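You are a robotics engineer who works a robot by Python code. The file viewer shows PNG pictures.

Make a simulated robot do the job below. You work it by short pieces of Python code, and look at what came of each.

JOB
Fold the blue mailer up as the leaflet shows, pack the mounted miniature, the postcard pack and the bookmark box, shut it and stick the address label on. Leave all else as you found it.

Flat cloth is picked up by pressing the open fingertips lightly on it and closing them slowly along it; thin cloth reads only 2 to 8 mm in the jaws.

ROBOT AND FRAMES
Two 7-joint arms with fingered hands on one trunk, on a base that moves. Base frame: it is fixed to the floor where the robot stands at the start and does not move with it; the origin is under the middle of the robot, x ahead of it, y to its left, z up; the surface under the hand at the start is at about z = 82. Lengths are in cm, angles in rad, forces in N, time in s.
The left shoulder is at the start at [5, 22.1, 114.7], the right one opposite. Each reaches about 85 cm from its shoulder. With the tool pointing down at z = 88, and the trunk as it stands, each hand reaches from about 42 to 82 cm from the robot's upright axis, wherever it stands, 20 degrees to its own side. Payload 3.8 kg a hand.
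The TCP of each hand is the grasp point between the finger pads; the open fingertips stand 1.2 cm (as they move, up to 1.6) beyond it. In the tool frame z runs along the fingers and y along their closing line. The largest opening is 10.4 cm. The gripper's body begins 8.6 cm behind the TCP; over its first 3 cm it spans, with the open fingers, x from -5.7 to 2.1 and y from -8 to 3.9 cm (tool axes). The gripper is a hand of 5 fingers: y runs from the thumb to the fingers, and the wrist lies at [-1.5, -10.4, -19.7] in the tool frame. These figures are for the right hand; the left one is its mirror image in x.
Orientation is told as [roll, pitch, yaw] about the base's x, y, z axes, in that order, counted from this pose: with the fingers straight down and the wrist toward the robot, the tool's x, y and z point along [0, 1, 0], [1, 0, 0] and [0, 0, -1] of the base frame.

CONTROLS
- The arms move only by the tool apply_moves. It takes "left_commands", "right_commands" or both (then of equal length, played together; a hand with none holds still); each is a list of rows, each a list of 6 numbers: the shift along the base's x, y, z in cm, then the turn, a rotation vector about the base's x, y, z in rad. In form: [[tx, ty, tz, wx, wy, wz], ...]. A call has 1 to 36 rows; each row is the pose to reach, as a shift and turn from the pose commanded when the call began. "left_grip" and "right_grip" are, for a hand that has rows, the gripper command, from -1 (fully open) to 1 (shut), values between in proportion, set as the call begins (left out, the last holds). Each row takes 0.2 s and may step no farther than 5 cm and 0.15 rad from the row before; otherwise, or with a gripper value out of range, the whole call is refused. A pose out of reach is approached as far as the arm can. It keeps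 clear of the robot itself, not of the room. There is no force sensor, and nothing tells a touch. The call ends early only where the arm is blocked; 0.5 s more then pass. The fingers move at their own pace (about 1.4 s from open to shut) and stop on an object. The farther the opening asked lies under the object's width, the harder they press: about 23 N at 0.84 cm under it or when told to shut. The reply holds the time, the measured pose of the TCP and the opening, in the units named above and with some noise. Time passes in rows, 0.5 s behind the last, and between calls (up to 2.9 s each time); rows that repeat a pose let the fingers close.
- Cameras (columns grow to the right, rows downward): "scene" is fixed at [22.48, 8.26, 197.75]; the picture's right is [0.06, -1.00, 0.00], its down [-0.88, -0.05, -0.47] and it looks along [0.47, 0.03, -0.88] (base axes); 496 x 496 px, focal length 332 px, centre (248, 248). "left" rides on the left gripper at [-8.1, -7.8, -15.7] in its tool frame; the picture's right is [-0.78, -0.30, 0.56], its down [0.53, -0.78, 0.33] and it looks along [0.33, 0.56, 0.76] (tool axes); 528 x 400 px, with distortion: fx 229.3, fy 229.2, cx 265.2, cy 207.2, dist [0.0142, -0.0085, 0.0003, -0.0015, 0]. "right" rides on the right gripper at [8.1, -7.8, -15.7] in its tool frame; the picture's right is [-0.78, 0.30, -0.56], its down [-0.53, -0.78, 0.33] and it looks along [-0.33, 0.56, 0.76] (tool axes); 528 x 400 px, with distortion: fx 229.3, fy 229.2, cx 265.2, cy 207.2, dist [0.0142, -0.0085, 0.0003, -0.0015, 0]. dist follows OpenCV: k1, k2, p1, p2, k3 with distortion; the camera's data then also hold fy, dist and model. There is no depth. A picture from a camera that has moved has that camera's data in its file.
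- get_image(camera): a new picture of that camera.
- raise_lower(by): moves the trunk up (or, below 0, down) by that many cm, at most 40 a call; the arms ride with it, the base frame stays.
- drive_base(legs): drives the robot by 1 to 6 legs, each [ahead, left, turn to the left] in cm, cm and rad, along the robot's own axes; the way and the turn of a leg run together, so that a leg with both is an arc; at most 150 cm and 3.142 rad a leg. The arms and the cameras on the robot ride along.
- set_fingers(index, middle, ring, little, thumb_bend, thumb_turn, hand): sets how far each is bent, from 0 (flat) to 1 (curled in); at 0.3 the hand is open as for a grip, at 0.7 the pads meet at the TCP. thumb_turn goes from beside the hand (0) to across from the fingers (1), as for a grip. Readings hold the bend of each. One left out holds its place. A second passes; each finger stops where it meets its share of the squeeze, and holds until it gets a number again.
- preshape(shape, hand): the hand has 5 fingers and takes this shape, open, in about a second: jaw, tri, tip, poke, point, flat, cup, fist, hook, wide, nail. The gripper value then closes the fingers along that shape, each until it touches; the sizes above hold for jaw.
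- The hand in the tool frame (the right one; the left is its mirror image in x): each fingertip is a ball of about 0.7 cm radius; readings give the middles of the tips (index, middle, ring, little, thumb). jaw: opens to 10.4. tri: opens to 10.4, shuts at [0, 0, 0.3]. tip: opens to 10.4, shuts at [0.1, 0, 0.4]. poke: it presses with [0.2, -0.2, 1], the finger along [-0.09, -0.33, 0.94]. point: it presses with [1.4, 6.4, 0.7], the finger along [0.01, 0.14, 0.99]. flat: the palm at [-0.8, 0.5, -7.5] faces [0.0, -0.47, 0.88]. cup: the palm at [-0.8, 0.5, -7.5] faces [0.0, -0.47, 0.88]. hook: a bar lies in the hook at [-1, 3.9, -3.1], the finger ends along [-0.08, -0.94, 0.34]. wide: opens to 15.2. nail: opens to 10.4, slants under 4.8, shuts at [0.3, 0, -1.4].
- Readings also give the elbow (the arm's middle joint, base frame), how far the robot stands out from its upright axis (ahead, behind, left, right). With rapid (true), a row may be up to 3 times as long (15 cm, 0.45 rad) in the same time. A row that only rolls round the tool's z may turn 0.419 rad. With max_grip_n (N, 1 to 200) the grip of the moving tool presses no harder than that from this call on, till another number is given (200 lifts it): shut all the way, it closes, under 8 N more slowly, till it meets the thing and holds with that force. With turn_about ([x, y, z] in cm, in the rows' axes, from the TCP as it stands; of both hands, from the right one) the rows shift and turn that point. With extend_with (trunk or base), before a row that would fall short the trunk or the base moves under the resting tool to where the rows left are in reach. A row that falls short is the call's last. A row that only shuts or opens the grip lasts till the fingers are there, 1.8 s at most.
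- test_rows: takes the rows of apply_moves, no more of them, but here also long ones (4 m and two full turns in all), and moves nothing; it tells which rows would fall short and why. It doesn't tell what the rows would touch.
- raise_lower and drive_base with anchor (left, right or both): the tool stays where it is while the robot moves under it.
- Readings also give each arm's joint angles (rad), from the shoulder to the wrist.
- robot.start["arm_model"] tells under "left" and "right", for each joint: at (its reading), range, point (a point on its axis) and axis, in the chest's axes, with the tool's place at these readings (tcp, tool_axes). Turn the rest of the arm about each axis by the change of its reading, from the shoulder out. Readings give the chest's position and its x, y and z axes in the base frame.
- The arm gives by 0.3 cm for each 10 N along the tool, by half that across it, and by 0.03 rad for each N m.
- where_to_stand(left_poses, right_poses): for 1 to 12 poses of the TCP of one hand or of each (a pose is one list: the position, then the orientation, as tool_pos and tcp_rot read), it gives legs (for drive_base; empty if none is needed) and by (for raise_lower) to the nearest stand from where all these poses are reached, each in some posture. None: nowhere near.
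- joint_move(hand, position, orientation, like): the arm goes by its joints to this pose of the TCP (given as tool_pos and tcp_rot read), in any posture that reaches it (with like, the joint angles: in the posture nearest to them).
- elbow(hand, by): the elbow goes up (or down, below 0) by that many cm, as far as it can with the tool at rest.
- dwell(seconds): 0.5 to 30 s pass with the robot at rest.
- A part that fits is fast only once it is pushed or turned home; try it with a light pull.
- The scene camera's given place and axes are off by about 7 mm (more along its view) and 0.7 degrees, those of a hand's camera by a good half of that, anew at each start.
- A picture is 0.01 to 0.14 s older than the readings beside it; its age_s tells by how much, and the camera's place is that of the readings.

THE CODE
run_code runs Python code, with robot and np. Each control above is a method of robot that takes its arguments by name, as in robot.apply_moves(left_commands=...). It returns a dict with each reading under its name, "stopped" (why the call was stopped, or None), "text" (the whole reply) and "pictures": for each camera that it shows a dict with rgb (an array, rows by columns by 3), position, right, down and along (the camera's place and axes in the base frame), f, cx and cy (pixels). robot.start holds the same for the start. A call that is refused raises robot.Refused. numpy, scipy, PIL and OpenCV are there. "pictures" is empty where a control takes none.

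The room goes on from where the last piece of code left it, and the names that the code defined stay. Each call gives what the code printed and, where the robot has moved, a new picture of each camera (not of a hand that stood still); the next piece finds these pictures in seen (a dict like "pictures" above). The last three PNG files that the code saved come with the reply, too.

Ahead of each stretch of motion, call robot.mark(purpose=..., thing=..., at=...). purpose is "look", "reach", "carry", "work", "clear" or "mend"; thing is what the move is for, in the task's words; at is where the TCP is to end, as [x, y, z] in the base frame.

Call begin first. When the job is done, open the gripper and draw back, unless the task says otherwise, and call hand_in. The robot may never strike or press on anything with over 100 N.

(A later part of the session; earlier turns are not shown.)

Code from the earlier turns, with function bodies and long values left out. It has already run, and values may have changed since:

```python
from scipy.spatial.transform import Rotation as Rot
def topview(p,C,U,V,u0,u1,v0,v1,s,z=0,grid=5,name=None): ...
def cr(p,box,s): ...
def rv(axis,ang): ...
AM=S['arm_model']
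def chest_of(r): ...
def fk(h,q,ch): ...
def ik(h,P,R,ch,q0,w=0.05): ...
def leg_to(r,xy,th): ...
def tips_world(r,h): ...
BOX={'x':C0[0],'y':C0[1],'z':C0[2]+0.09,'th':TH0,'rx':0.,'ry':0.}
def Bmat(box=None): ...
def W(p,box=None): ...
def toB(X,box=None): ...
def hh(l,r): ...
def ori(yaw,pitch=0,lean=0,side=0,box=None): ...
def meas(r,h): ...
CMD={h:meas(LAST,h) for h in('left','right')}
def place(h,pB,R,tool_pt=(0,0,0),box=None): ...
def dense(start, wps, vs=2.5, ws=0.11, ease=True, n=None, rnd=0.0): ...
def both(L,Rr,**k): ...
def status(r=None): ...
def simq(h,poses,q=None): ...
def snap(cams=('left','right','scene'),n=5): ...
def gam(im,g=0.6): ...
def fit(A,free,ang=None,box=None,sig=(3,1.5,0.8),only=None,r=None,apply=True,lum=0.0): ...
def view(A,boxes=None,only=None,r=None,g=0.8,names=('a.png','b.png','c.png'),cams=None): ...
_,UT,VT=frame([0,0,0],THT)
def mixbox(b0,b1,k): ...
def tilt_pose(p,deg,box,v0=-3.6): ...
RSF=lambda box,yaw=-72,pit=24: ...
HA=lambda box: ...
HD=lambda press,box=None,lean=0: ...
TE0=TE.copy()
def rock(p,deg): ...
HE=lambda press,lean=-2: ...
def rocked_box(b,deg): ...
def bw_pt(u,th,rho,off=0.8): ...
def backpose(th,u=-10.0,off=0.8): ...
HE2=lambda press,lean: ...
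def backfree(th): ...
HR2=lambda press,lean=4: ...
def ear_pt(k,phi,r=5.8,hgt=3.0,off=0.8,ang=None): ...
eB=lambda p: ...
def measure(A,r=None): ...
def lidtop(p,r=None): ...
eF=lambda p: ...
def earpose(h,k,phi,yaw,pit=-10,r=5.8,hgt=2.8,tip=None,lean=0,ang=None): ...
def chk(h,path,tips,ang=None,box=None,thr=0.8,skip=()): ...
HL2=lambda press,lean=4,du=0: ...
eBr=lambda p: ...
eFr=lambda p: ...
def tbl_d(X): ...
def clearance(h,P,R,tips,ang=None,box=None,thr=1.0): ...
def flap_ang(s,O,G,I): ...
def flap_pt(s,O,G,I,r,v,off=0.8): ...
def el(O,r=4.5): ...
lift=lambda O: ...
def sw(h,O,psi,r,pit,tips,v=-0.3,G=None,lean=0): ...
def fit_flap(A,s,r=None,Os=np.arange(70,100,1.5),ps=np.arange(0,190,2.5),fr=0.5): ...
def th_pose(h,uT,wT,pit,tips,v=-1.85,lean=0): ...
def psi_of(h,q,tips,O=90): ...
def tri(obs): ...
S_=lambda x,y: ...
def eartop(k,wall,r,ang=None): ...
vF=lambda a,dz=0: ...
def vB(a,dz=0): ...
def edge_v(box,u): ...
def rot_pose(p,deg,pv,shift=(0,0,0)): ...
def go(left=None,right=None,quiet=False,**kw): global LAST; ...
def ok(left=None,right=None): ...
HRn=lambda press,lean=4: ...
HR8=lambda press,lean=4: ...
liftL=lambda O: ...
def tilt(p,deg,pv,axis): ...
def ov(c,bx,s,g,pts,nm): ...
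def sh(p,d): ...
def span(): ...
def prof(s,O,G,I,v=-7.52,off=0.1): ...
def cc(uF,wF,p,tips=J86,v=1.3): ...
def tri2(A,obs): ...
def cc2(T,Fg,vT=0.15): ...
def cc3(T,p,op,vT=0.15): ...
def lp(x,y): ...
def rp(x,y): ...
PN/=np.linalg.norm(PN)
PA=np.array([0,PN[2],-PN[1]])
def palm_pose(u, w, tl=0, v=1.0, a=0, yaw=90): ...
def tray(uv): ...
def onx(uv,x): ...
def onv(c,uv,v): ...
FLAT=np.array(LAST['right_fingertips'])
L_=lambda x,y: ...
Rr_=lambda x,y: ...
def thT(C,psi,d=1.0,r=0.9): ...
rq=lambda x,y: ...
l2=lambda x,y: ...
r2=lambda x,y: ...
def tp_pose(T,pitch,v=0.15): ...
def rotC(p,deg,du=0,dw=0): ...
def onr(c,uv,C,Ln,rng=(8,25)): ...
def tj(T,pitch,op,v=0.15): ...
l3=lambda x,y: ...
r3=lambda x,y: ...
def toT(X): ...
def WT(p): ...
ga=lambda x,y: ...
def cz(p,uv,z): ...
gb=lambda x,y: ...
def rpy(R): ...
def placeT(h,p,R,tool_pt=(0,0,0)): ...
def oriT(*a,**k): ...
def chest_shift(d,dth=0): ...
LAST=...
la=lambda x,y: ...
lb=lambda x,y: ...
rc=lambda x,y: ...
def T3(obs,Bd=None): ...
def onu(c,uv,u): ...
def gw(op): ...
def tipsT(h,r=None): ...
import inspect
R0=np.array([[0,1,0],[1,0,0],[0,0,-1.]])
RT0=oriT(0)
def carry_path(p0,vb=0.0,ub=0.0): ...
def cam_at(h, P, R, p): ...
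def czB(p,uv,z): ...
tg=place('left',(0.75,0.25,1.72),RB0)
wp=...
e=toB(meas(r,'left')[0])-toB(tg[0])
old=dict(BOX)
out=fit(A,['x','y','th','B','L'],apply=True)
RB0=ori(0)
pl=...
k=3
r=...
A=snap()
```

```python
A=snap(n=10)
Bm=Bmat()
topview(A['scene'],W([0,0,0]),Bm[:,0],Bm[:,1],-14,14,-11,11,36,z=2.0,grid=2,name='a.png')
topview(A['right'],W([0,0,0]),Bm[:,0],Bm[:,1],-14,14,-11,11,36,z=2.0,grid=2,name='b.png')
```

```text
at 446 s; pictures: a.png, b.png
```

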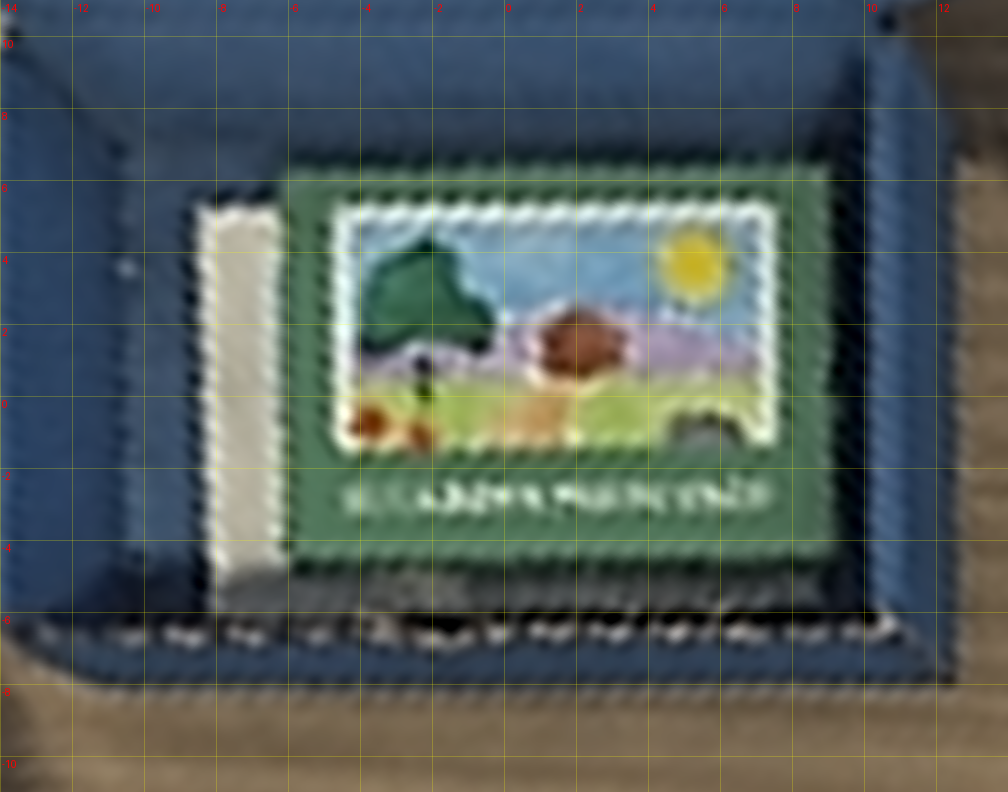

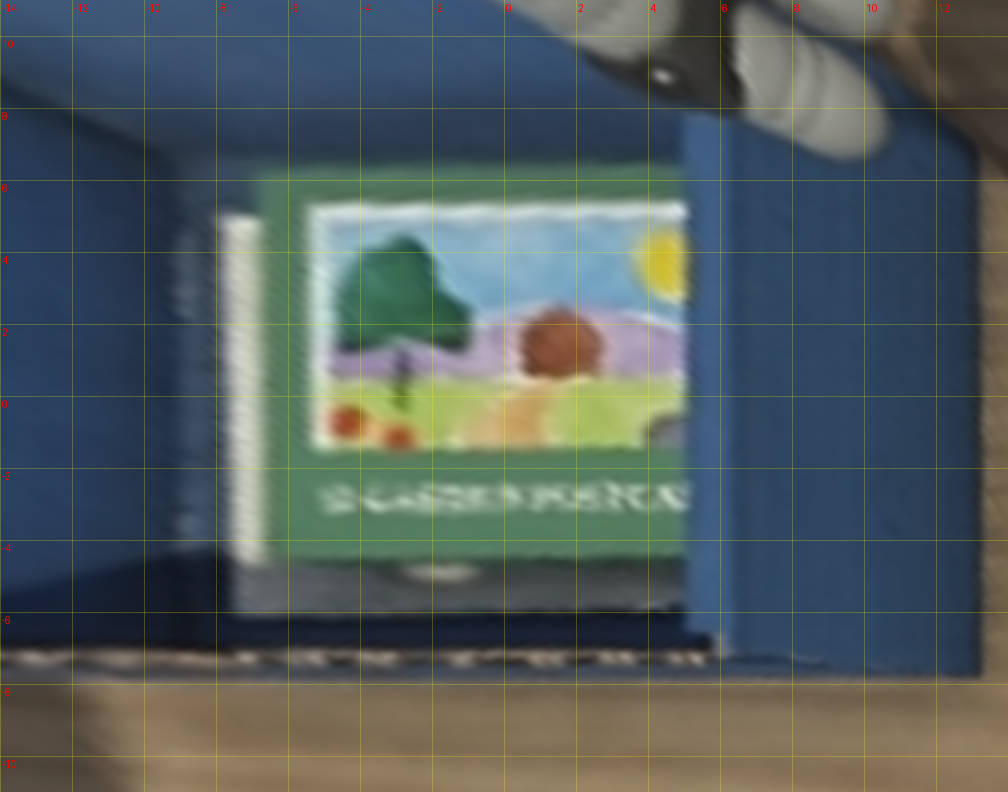

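```python
tg=placeT('left',(-43.6,13.35,2.35),RT0)
r=go(left=dense(CMD['left'],[placeT('left',(-43.6,13.35,3.9),RT0),tg],vs=1.0),quiet=True)
e=toT(meas(r,'left')[0])-toT(tg[0]); print(e.round(2),tipsT('left'),r['left_grip_width'])
if not r['stopped'] and abs(e[2])<0.3:
    r=go(left=[tg]*3,quiet=True,left_grip=gw(4.3),max_grip_n=10)
    print(toT(meas(r,'left')[0]).round(2),tipsT('left'),r['left_grip_width'],r['left_bend'])
    if r['left_grip_width']>4.7:
        robot.mark(purpose='carry',thing='bookmark box',at=place('left',(1.5,0.9,3.5),ori(0))[0].tolist())
        r=go(left=dense(CMD['left'],[placeT('left',(-43.4,13.4,5.5),RT0)],vs=1.2),quiet=True)
        print(toT(meas(r,'left')[0]).round(2),tipsT('left'),r['left_grip_width'],r['left_bend'])
A=snap()
topview(A['left'],TE0,UT,VT,-56,-32,2,26,40,z=6.0,grid=1,name='a.png')
gam(cr(A['right'],[220,40,340,160],8),0.8).save('b.png')
```

```text
[ 0.03 -0.05 -0.1 ] [[-42.99, 17.76, 1.87], [-44.65, 17.81, 1.87], [-46.26, 17.89, 2.23], [-47.85, 18.07, 3.65], [-43.54, 8.72, 1.94]] 7.76
[-43.55  13.31   2.27] [[-42.99, 16.3, 1.88], [-44.62, 16.27, 1.9], [-46.3, 16.25, 2.24], [-47.88, 15.85, 3.53], [-43.37, 9.76, 1.98]] 4.88 [0.52, 0.52, 0.53, 0.57, 0.52, 1.0]
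[-43.48  13.62   5.65] [[-42.91, 16.61, 5.26], [-44.54, 16.59, 5.28], [-46.22, 16.56, 5.62], [-47.8, 16.16, 6.91], [-43.29, 10.07, 5.36]] 4.86 [0.52, 0.52, 0.53, 0.57, 0.52, 1.0]
at 451 s; pictures: scene, left, a.png, b.png
```

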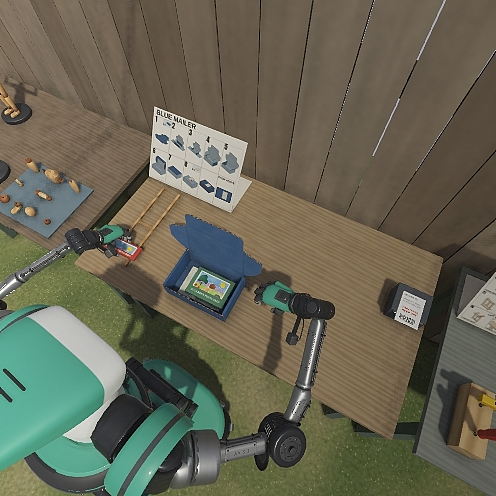

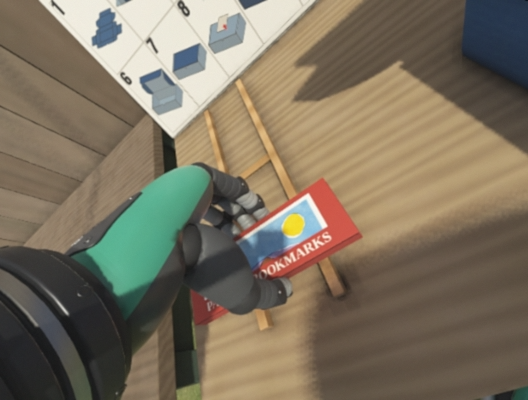

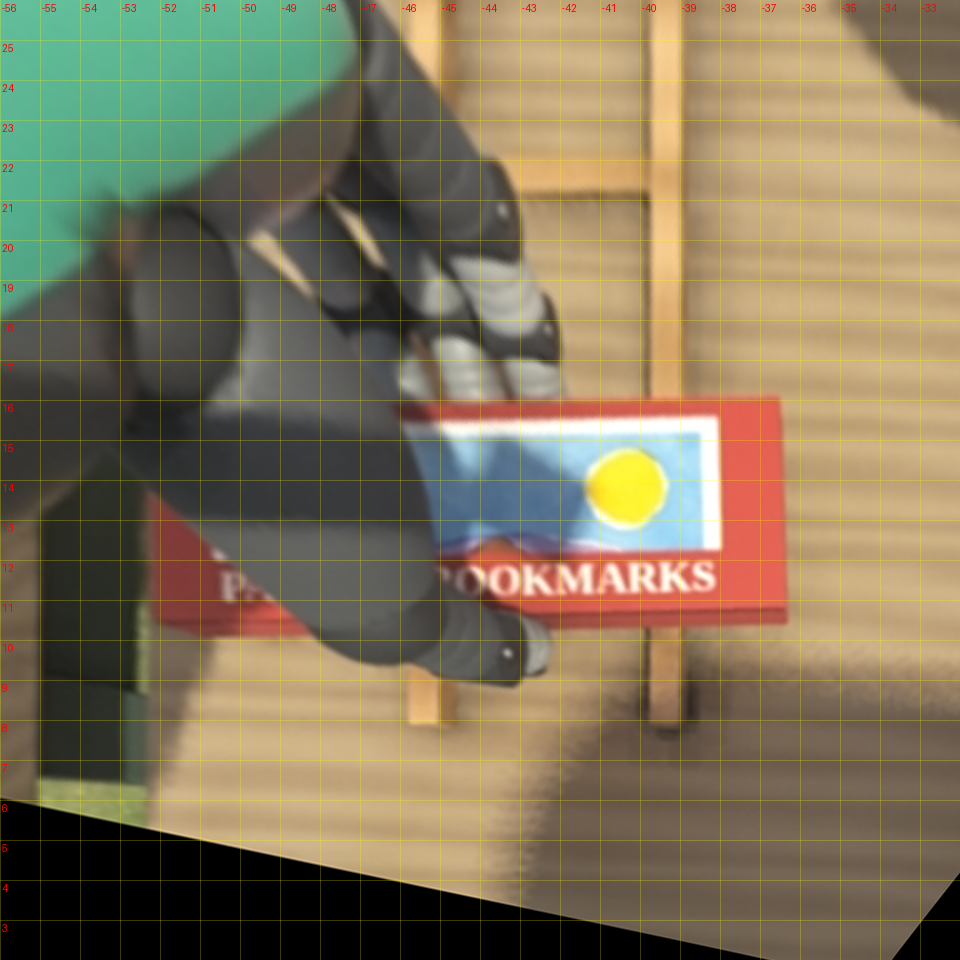

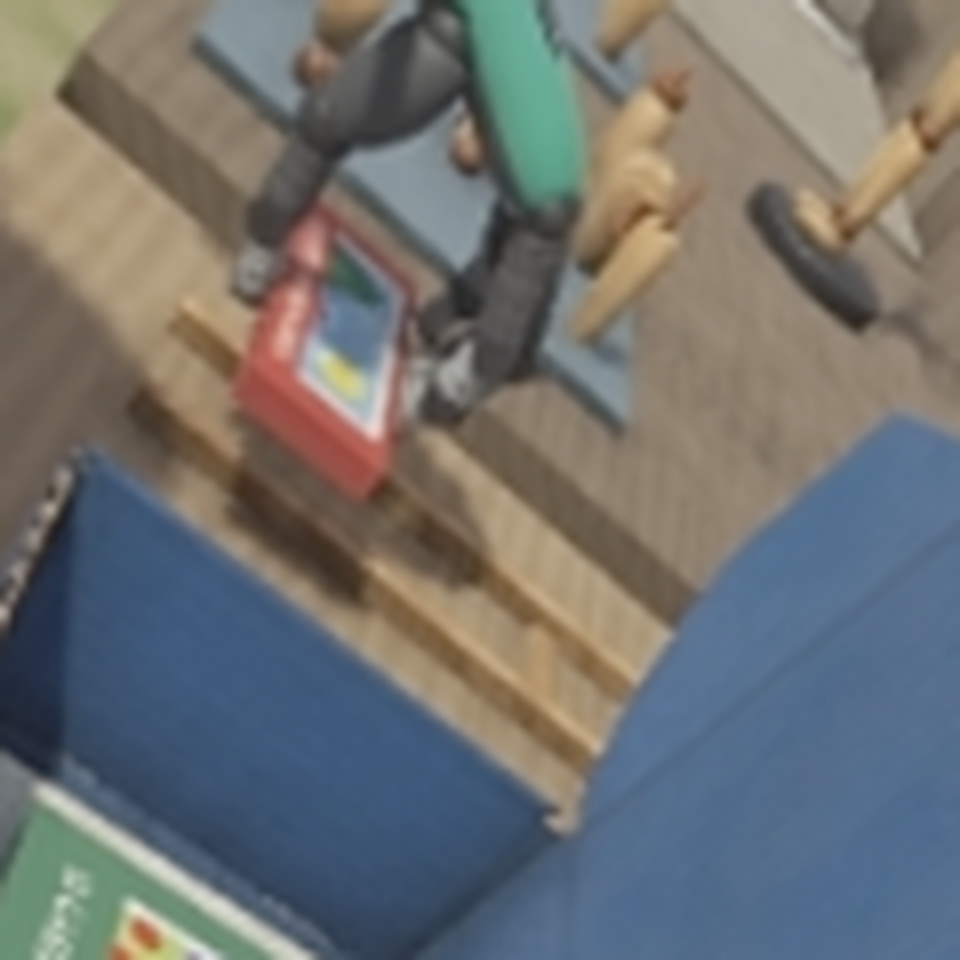

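```python
RB0=ori(0)
tg=place('left',(1.5,0.9,3.42),RB0)
wp=[placeT('left',(-41.5,13.6,8.5),RT0)+(2.5,), placeT('left',(-33,14.0,11.0),RB0)+(3.5,),place('left',(-2.5,0.2,11.0),RB0)+(4,),place('left',(0.8,0.6,9.9),RB0)+(2.5,),place('left',(1.5,0.9,7.8),RB0)+(2,),place('left',(1.5,0.9,4.8),RB0)+(2,),tg+(0.9,)]
pl=dense(CMD['left'],wp)
print(len(pl),ok(left=pl),chk('left',pl,np.array(LAST['left_fingertips']),thr=0.8))
r=go(left=pl,quiet=True)
e=toB(meas(r,'left')[0])-toB(tg[0]); print(e.round(2),r['left_grip_width'],toB(tips_world(r,'left')).round(2).tolist())
A=snap(); view(A,cams=('right',),r=r,names=('a.png',))
if not r['stopped'] and abs(e[2])<0.4:
    robot.mark(purpose='clear',thing='bookmark box',at=place('left',(1.5,0.5,10),RB0)[0].tolist())
    r=go(left=[tg],left_grip=gw(7.0),quiet=True)
    print(r['left_grip_width'],toB(tips_world(r,'left')).round(2).tolist())
    A=snap(); view(A,cams=('left','right'),r=r,names=('b.png','c.png'))
```

```text
17 True {}
[-0.01 -0.04  0.13] 4.84 [[2.18, 3.84, 3.24], [0.45, 3.82, 3.13], [-1.17, 3.79, 3.46], [-2.82, 3.42, 4.8], [1.42, -2.63, 3.28]]
6.87 [[2.08, 4.98, 3.27], [0.31, 5.06, 3.24], [-1.31, 5.12, 3.55], [-2.73, 5.21, 4.9], [1.48, -3.43, 3.34]]
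at 456 s; pictures: scene, left, a.png, b.png, c.png
```

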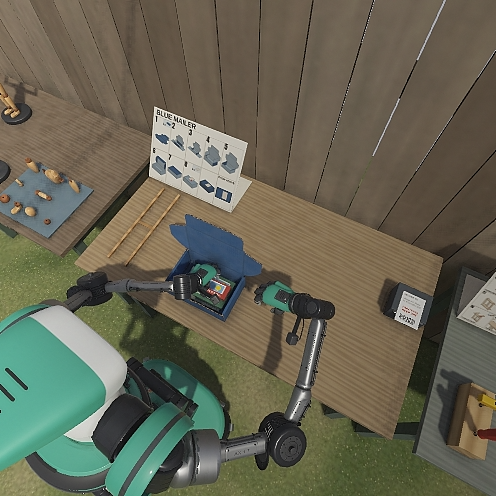

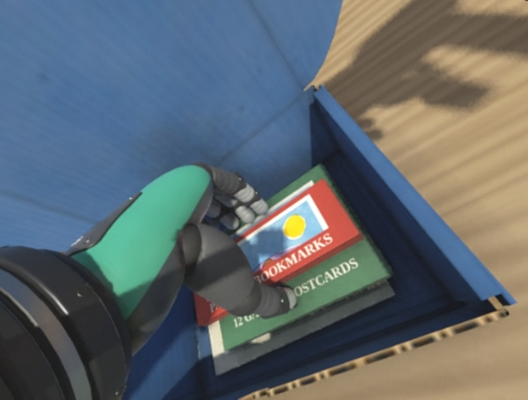

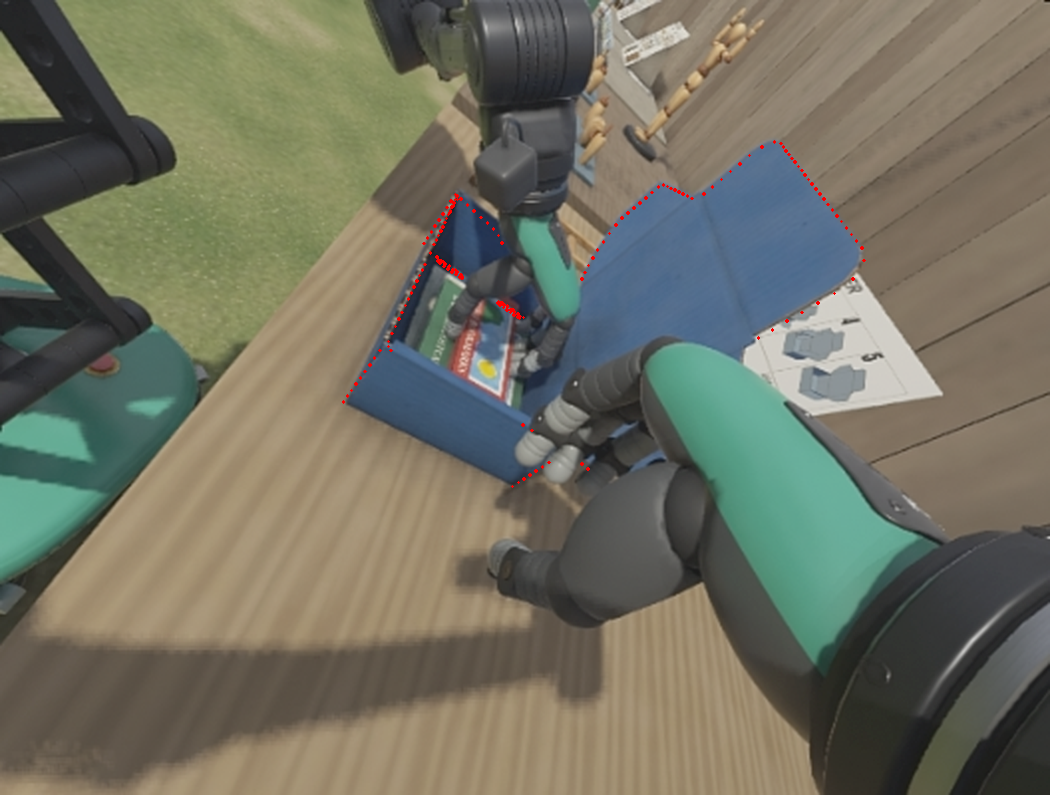

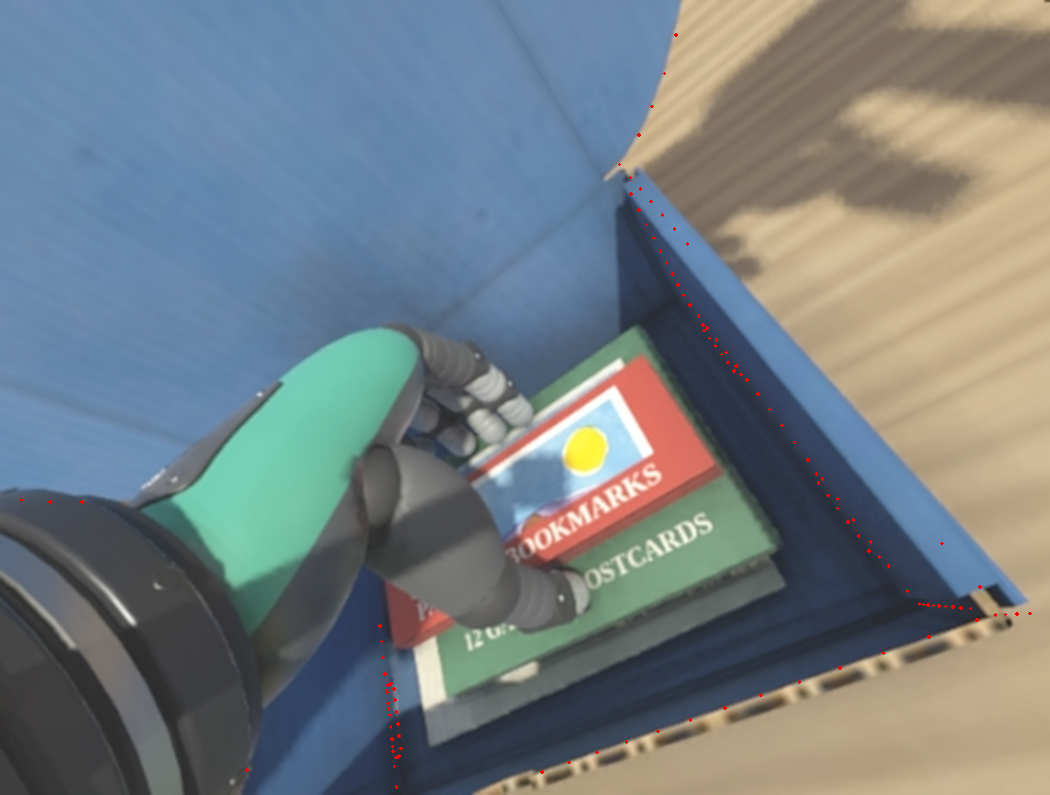

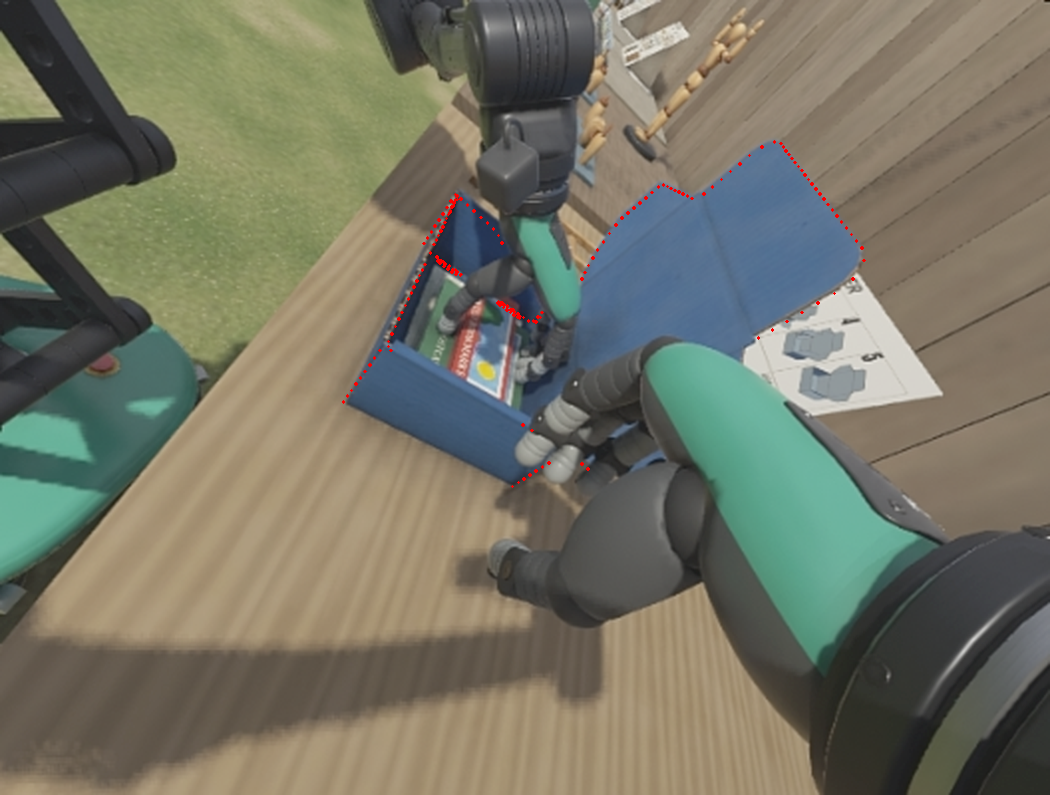

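```python
def flatR(f,n,box=None):
    f=np.array(f,float); f/=np.linalg.norm(f); n=np.array(n,float); n-=f*(n@f); n/=np.linalg.norm(n)
    return Bmat(box)@np.array([np.cross(f,n),f,n]).T@np.array([[1,0,0],PA/np.linalg.norm(PA),PN/np.linalg.norm(PN)])
def sind(a): return np.sin(np.radians(a))
def cosd(a): return np.cos(np.radians(a))
def tuckR(yaw,up):   # yaw>0: pointing left
    f=np.array([-sind(yaw),cosd(yaw),0]); Q=rv([1,0,0],np.radians(up))
    return flatR(Q@f,Q@np.array([0,0,-1.]))
def wingR(h,beta,psi):
    s=1 if h=='right' else -1
    f0=np.array([0,cosd(beta),-sind(beta)]); n0=np.array([-s,0,0.])
    return flatR(f0*cosd(psi)+n0*sind(psi),n0*cosd(psi)-f0*sind(psi))
MID=FLAT[1]
def rpy(R): return Rot.from_matrix(R@R0.T).as_euler('xyz')
print(AM['left']['range'],AM['right']['range'])
for h in('left','right'):
    s=1 if h=='right' else -1
    for yaw in (0,20,35,50):
        ps=[place(h,(0,13,30.5),tuckR(s*yaw,-12),MID),place(h,(0,4,23),tuckR(s*yaw,5),MID)]
        pa=dense(CMD[h],[(CMD[h][0]+[0,0,10],CMD[h][1]),ps[0]])
        q,e=simq(h,pa); q2,e2=simq(h,dense(ps[0],[ps[1]]),q)
        print(h,'tuck yaw',yaw,q,e,q2,e2)
    for beta,psi in((30,15),(35,20),(45,15)):
        R=wingR(h,beta,psi)
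        ps=[place(h,(s*19.5,12,17),R,MID),place(h,(s*11.1,4.8,17.2),R,MID),place(h,(s*11.1,-2.5,10.5),R,MID)]
        pa=dense(CMD[h],[(CMD[h][0]+[0,0,10],CMD[h][1]),ps[0]])
        q,e=simq(h,pa); q2,e2=simq(h,dense(ps[0],[ps[1]]),q); q3,e3=simq(h,dense(ps[1],[ps[2]]),q2)
        print(h,'wing',beta,psi,q,e,q2,e2,q3,e3)
```

```text
[[-1.15192, 2.96706], [-0.40143, 2.56563], [-2.56563, 2.56563], [0.03491, 2.51327], [-2.86234, 2.86234], [-2.00713, 2.00713], [-3.00197, 3.00197]] [[-1.15192, 2.96706], [-0.40143, 2.56563], [-2.56563, 2.56563], [0.03491, 2.51327], [-2.86234, 2.86234], [-2.00713, 2.00713], [-3.00197, 3.00197]]
left tuck yaw 0 [ 1.26  0.29 -0.83  2.    0.29 -1.98  0.99] 0.0 [ 1.03  0.46 -1.25  2.34 -0.22 -1.92  1.27] 0.0
left tuck yaw 20 [ 1.1   0.48 -0.61  2.12  0.58 -1.69  0.74] 0.0 [ 1.34  0.9  -1.44  2.49  0.1  -1.4   1.39] 0.73
left tuck yaw 35 [ 0.99  0.58 -0.44  2.09  0.86 -1.48  0.46] 0.0 [ 0.65  1.   -0.71  2.49  0.33 -0.98  0.81] 0.6
left tuck yaw 50 [ 0.94  0.6  -0.32  1.94  1.17 -1.38  0.1 ] 0.0 [ 0.3   0.72 -0.19  2.39  0.88 -0.97 -0.01] 0.0
left wing 30 15 [ 0.34  0.22  0.35  2.19  1.   -1.48  1.41] 0.0 [ 0.18  0.08  0.15  2.49  0.76 -1.48  1.55] 0.23 [-0.11 -0.38  0.3   2.49  0.79 -1.52  0.98] 4.29
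left wing 35 20 [ 0.44  0.22  0.39  2.09  1.08 -1.62  1.43] 0.0 [ 0.26  0.1   0.22  2.43  0.91 -1.59  1.6 ] 0.0 [ 0.02 -0.38  0.38  2.49  0.82 -1.73  1.09] 2.89
left wing 45 15 [ 0.59  0.21  0.32  2.06  0.92 -1.79  1.62] 0.0 [ 0.45  0.1   0.14  2.38  0.78 -1.8   1.81] 0.0 [ 0.18 -0.33  0.27  2.49  0.59 -1.89  1.36] 2.91
right tuck yaw 0 [ 1.46  0.23 -1.05  1.87  0.52 -1.75  1.07] 0.0 [ 1.25  0.41 -1.42  2.27 -0.04 -1.73  1.37] 0.0
right tuck yaw 20 [ 1.34  0.45 -0.89  1.95  0.78 -1.43  0.75] 0.0 [ 0.96  0.69 -1.1   2.39  0.12 -1.22  0.98] 0.0
right tuck yaw 35 [ 1.28  0.55 -0.8   1.88  1.07 -1.23  0.41] 0.0 [ 0.81  0.81 -0.84  2.34  0.51 -0.89  0.56] 0.0
right tuck yaw 50 [ 1.26  0.56 -0.74  1.7   1.41 -1.17 -0.02] 0.0 [ 0.8   0.85 -0.72  2.18  1.1  -0.74 -0.03] 0.0
right wing 30 15 [ 0.89  1.08 -0.71  1.94  1.63 -0.64  1.54] 0.0 [ 0.82  1.1  -0.74  2.29  1.14 -0.63  2.08] 0.0 [ 0.45  1.31 -0.7   2.48  0.76 -0.39  2.32] 0.0
right wing 35 20 [ 0.94  1.05 -0.71  1.83  1.83 -0.78  1.42] 0.0 [ 0.91  1.13 -0.78  2.2   1.48 -0.64  1.88] 0.0 [ 0.67  1.37 -0.85  2.41  1.3  -0.35  1.95] 0.0
right wing 45 15 [ 1.1   0.97 -0.76  1.79  1.66 -0.97  1.72] 0.0 [ 1.07  1.02 -0.81  2.15  1.41 -0.9   2.12] 0.0 [ 0.83  1.26 -0.85  2.41  1.25 -0.66  2.21] 0.0
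at 456 s; pictures: none, as the robot has not moved
```

```python
def moved(r,xy,th):
    x,y,h=r['robot x, y, heading']; Q=rv([0,0,1],th-h); o=np.array([x,y,0.]); o2=np.r_[xy[:2],0.]
    T=lambda P:o2+Q@(np.array(P)-o)
    c,Rc=chest_of(r); return (T(c),Q@Rc),T,Q
def simq2(h,poses,q,ch):
    worst=0; qs=[]
    for P,R in [p[:2] for p in poses]:
        q,e=ik(h,P,R,ch,np.array(q)); worst=max(worst,e); qs.append(q)
    return q.round(2),round(worst,2)
print(toB([*LAST['robot x, y, heading'][:2],82]))
for back in (58,62,66):
    xy=W([0,-back,0]); ch,T_,Q=moved(LAST,xy,BOX['th'])
    print('back',back)
    for h in('left','right'):
        s=1 if h=='right' else -1
        st=(T_(CMD[h][0]+([0,0,9] if h=='left' else 0)),Q@CMD[h][1]); q=LAST[h+'_joint angles']
        if h=='left':
            ps=[place(h,(0,13,30.5),tuckR(s*20,-12),MID),place(h,(0,4,23),tuckR(s*20,5),MID)]
            q,e=simq2(h,dense(st,[ps[0]]),q,ch); q2,e2=simq2(h,dense(ps[0],[ps[1]]),q,ch)
            print(' ',h,'tuck',toB(st[0]).round(1),q,e,q2,e2); st=ps[1]; q=q2
        R=wingR(h,33,15)
        ps=[place(h,(s*19.5,12,17),R,MID),place(h,(s*11.1,4.8,17.2),R,MID),place(h,(s*11.1,-2.5,10.5),R,MID)]
        q,e=simq2(h,dense(st,[ps[0]]),q,ch); q2,e2=simq2(h,dense(ps[0],[ps[1]]),q,ch); q3,e3=simq2(h,dense(ps[1],[ps[2]]),q2,ch)
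        print(' ',h,'wing',toB(st[0]).round(1),q,e,q2,e2,q3,e3, 'elbow',toB(fk(h,q3,ch)[2][3] if np.ndim(fk(h,q3,ch)[2])==2 else fk(h,q3,ch)[2]).round(0))
```

```text
[ -2.004 -49.16    0.036]
back 58
  left tuck [-3.2 -7.9 12.4] [ 1.25  0.31 -0.69  1.68  0.62 -1.44  0.53] 0.0 [ 0.8   0.54 -0.81  2.16  0.13 -1.16  0.74] 0.0
  left wing [-1.8 -3.5 16.3] [ 0.72  0.42 -0.04  1.68  1.12 -1.27  1.41] 0.0 [ 0.56  0.36 -0.13  2.04  0.93 -1.27  1.67] 0.0 [ 0.18  0.38 -0.07  2.27  0.9  -1.15  1.61] 0.0 elbow [-33. -49.   6.]
  right wing [19.6 -6.6 15.9] [ 1.    0.99 -0.73  1.68  1.63 -0.73  1.53] 0.0 [ 0.95  1.04 -0.78  2.05  1.22 -0.69  2.04] 0.0 [ 0.66  1.22 -0.77  2.28  0.93 -0.48  2.26] 0.0 elbow [ 49. -45.  23.]
back 62
  left tuck [ -3.2 -11.9  12.4] [ 1.31  0.26 -0.7   1.49  0.63 -1.35  0.45] 0.0 [ 0.84  0.49 -0.79  2.02  0.17 -1.09  0.68] 0.0
  left wing [-1.8 -3.5 16.3] [ 0.85  0.36 -0.06  1.48  1.1  -1.25  1.33] 0.0 [ 0.66  0.31 -0.14  1.88  0.93 -1.26  1.6 ] 0.0 [ 0.3   0.34 -0.1   2.13  0.91 -1.16  1.56] 0.0 elbow [-32. -50.   6.]
  right wing [ 19.6 -10.6  15.9] [ 1.09  0.86 -0.75  1.49  1.64 -0.79  1.44] 0.0 [ 1.03  0.93 -0.81  1.88  1.28 -0.7   1.92] 0.0 [ 0.76  1.11 -0.81  2.13  1.06 -0.52  2.11] 0.0 elbow [ 47. -46.  22.]
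back 66
  left tuck [ -3.2 -15.9  12.4] [ 1.38  0.2  -0.7   1.27  0.65 -1.26  0.37] 0.0 [ 0.9   0.43 -0.78  1.86  0.21 -1.01  0.62] 0.0
  left wing [-1.8 -3.5 16.3] [ 0.98  0.31 -0.09  1.25  1.09 -1.22  1.23] 0.0 [ 0.76  0.27 -0.16  1.7   0.93 -1.23  1.53] 0.0 [ 0.42  0.31 -0.12  1.97  0.91 -1.15  1.52] 0.0 elbow [-31. -51.   7.]
  right wing [ 19.6 -14.6  15.9] [ 1.18  0.73 -0.77  1.26  1.66 -0.83  1.32] 0.0 [ 1.11  0.83 -0.85  1.7   1.35 -0.72  1.81] 0.0 [ 0.86  1.02 -0.86  1.98  1.17 -0.54  1.98] 0.0 elbow [ 46. -48.  21.]
at 456 s; pictures: none, as the robot has not moved
```

```python
tg=place('left',(1.5,0.5,13),ori(0))
robot.mark(purpose='clear',thing='bookmark box',at=tg[0].tolist())
r=go(left=dense(CMD['left'],[place('left',(1.5,0.85,5.2),ori(0))+(1.5,),tg+(3,)]),quiet=True)
robot.mark(purpose='reach',thing='mailer tuck flap',at=place('left',(0,13,30.5),tuckR(-20,-12),MID)[0].tolist())
leg=leg_to(r,W([0,-60,0]),BOX['th']); print(leg)
r=robot.drive_base(legs=[leg]); LAST=r; print(r['stopped'],r['robot x, y, heading'],toB([*r['robot x, y, heading'][:2],82]))
r=robot.preshape(shape='flat',hand='left'); r=robot.preshape(shape='flat',hand='right'); LAST=r
for h in('left','right'): CMD[h]=meas(r,h)
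status()
A=snap()
fit(A,['pose','B','L','T','Wl','Wr'],r=r,apply=False)
view(A,r=r)
```

```text
[-10.69041439214219, -2.7221758245298076, 0.13306697463006711]
None [11.54, 51.51, -0.412] [ -0.454 -60.092   0.036]
left tcpB [ -3.18 -10.03  13.03] err [0. 0. 0.] [0. 0. 0.] w 0.0 flat q [1.023, 0.314, -0.873, 1.976, 0.354, -1.934, 1.065] elb [-29. -32.  16.]
   tipsB [[-3.23, -0.53, 15.27], [-5.68, 0.38, 15.11], [-7.63, -0.84, 15.34], [-9.7, -3.37, 16.68], [-0.01, -3.83, 17.74]]
   tips [[-1.2, 9.42, -2.24], [1.1, 10.65, -2.08], [3.2, 9.7, -2.31], [5.59, 7.46, -3.65], [-3.96, 5.72, -4.72]] [0.01, 0.0, 0.0, 0.0, 0.7, 0.0]
right tcpB [19.54 -8.46 15.9 ] err [0. 0. 0.] [0. 0. 0.] w 9.58 flat q [1.058, 0.819, -0.578, 1.494, 1.862, -1.606, -1.068] elb [ 42. -37.  21.]
   tipsB [[11.06, -9.81, 19.73], [10.11, -7.63, 19.14], [10.65, -5.38, 19.91], [13.05, -3.23, 20.54], [15.4, -13.14, 21.66]]
   tips [[1.07, 9.14, -1.95], [-1.13, 9.87, -1.19], [-3.37, 9.44, -2.07], [-5.44, 7.16, -3.21], [4.54, 5.41, -4.73]] [0.04, 0.05, 0.03, 0.06, 0.33, 0.07]
t 461.2 stopped None chest [12.7, 50.7, 115.14]
fit {'x': 65.93, 'y': 26.81, 'th': -0.417, 'B': 79.18, 'L': 6.69, 'T': -0.59, 'Wl': 8.35, 'Wr': -1.15} th deg -23.88 score 24.02
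at 461 s; pictures: scene, right, left, a.png, b.png, c.png
```

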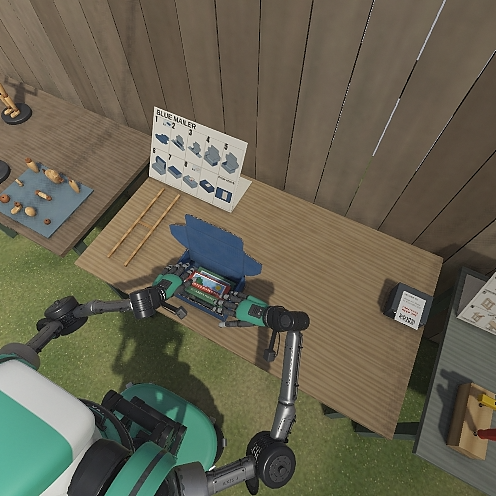

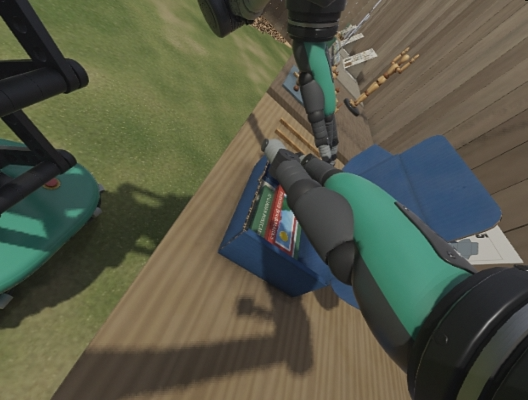

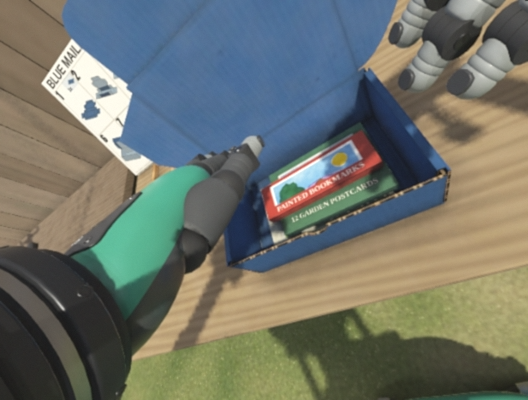

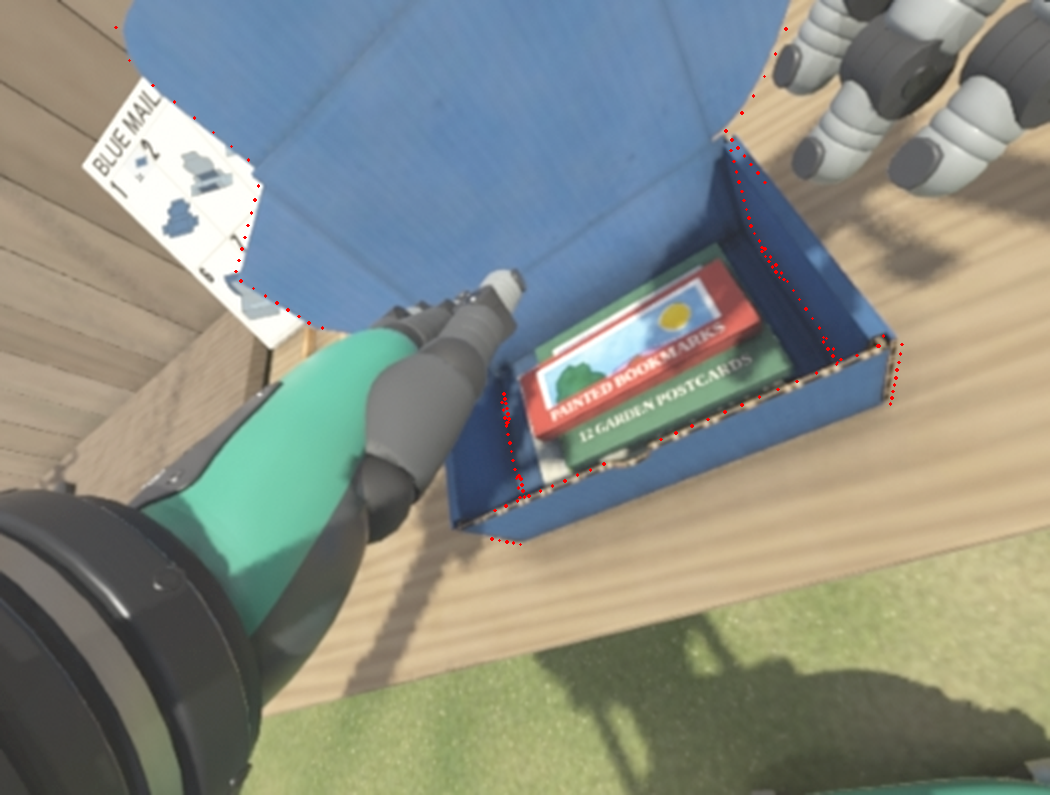

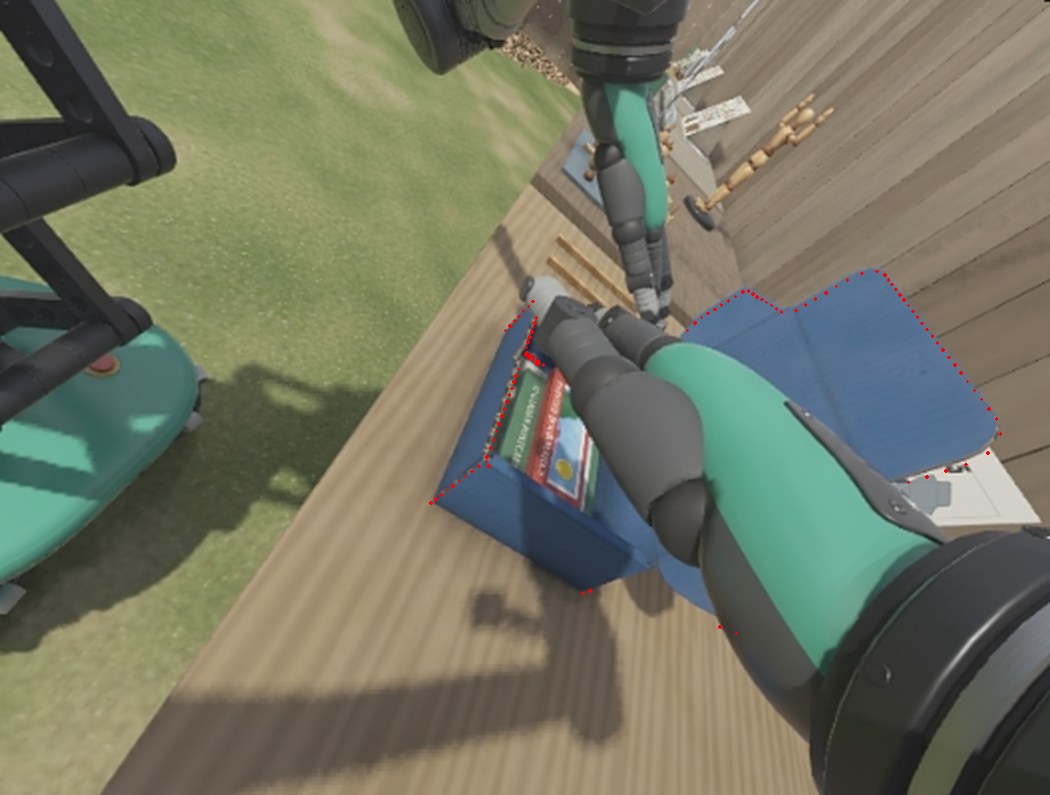

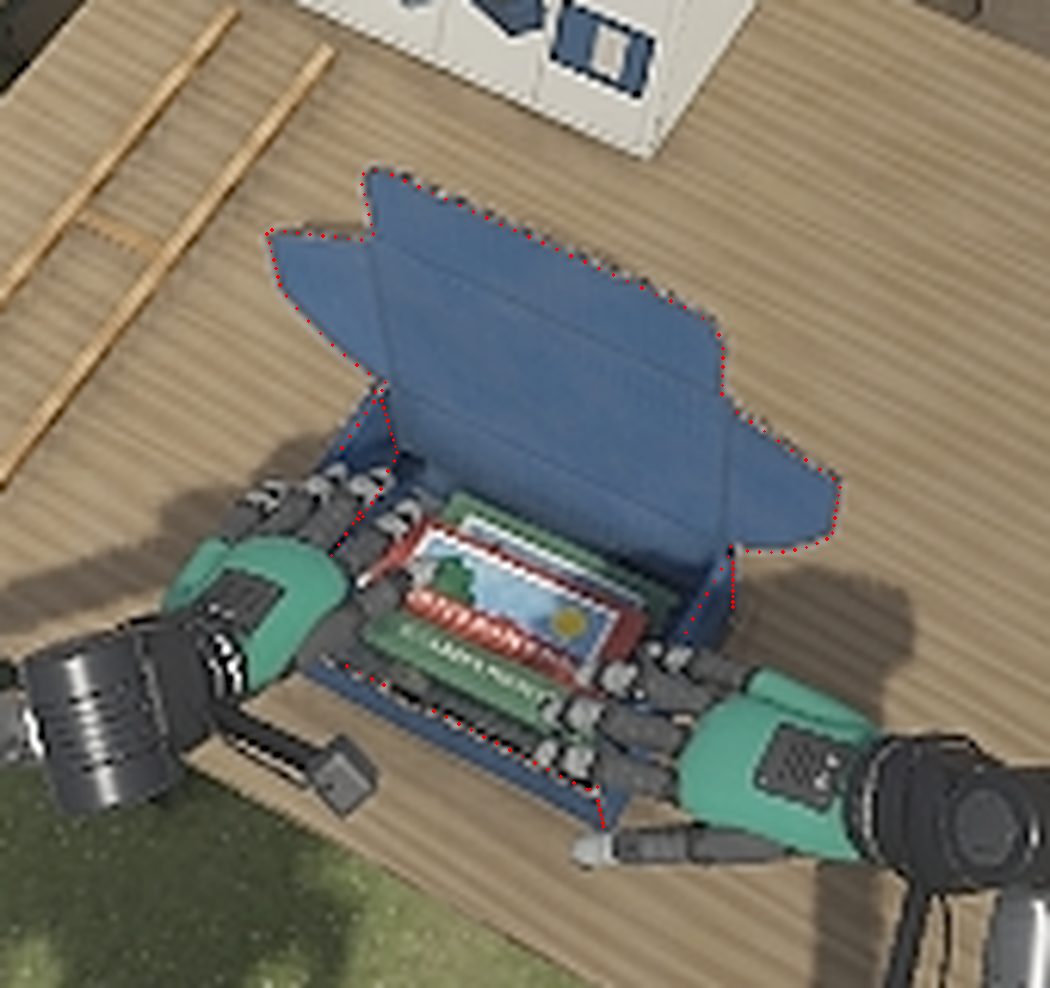

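```python
TL=np.array(LAST['left_fingertips'])*[-1,1,1]; TL[4]=[4.5,5.4,-4.6]
TR=TL.copy()
MID=TL[1].copy()
Lr=place('left',(1.5,13.4,31.5),tuckR(-15,-20),MID)
Rw=wingR('right',33,15)
Rr=place('right',(20.2,11.6,17.2),Rw,MID)
L=[place('left',(-2,3.0,24),tuckR(-10,-8),MID),place('left',(0.5,7.0,31.8),tuckR(-14,-15),MID),place('left',(1.3,11.0,32.3),tuckR(-15,-19),MID),Lr]
mid=Rot.from_rotvec(0.6*Rot.from_matrix(Rw@CMD['right'][1].T).as_rotvec()).as_matrix()@CMD['right'][1]
Rp=[place('right',(19.5,2.0,18.5),mid,MID),place('right',(20.8,8.5,17.6),Rw,MID),Rr]
pl,pr=both(L,Rp,vs=3.0,ws=0.125)
print(len(pl),ok(left=pl,right=pr),chk('left',pl,TL,thr=1.5),chk('right',pr,TR,thr=1.5),min(hh((a[0],a[1],TL),(b[0],b[1],TR)) for a,b in zip(pl,pr)))
```

```text
23 True {} {} (8.1, 'thumb', 'middle')
at 461 s; pictures: scene
```

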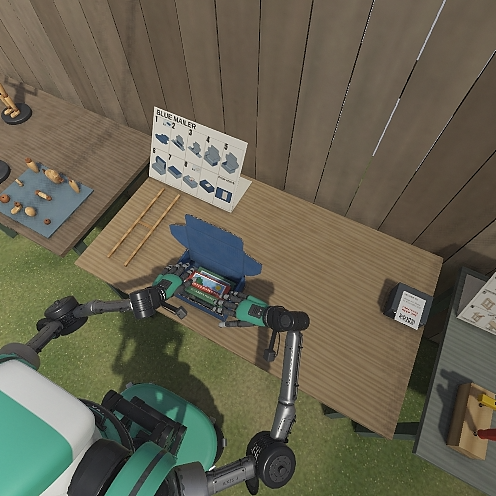

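```python
robot.mark(purpose='reach',thing='mailer tuck flap',at=Lr[0].tolist())
r=go(left=pl,right=pr)
A=snap(n=8)
a_,b_=fit(A,['pose','B','L','T','Wl','Wr'],r=r,apply=False)
view(A,r=r)
```

```text
left tcpB [ 0.4   3.16 28.17] err [0.01 0.01 0.23] [ 0.001 -0.002  0.001] w 0.0 flat q [1.433, 0.206, -0.77, 1.45, 0.674, -1.539, 0.613] elb [-26. -26.  27.]
   tipsB [[3.42, 11.64, 31.91], [1.5, 13.4, 31.74], [-0.8, 13.11, 31.72], [-3.76, 11.23, 32.39], [4.94, 7.1, 34.04]]
   tips [[-1.2, 9.42, -2.24], [1.1, 10.65, -2.08], [3.25, 9.84, -2.38], [5.59, 7.46, -3.65], [-3.96, 5.72, -4.72]] [0.0, 0.0, 0.0, 0.0, 0.7, 0.0]
right tcpB [15.77  3.61 23.57] err [ 0.01 -0.28  0.05] [ 0.003 -0.002  0.003] w 9.58 flat q [1.049, 0.977, -0.759, 1.648, 1.639, -0.74, 1.518] elb [ 45. -39.  23.]
   tipsB [[20.3, 11.69, 19.84], [20.1, 11.34, 17.33], [20.36, 9.36, 15.97], [20.66, 6.05, 15.49], [21.66, 9.46, 24.59]]
   tips [[1.23, 9.6, -2.43], [-1.06, 10.6, -1.99], [-3.28, 9.75, -2.45], [-5.48, 7.36, -3.3], [4.01, 5.58, -4.77]] [0.01, 0.0, 0.0, 0.02, 0.71, 0.0]
t 466.9 stopped None chest [12.68, 50.7, 115.19]
fit {'x': 66.29, 'y': 26.8, 'th': -0.417, 'B': 81.68, 'L': 4.26, 'T': 0.42, 'Wl': 5.94, 'Wr': 0.09} th deg -23.9 score 28.25
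at 467 s; pictures: scene, right, left, a.png, b.png, c.png
```

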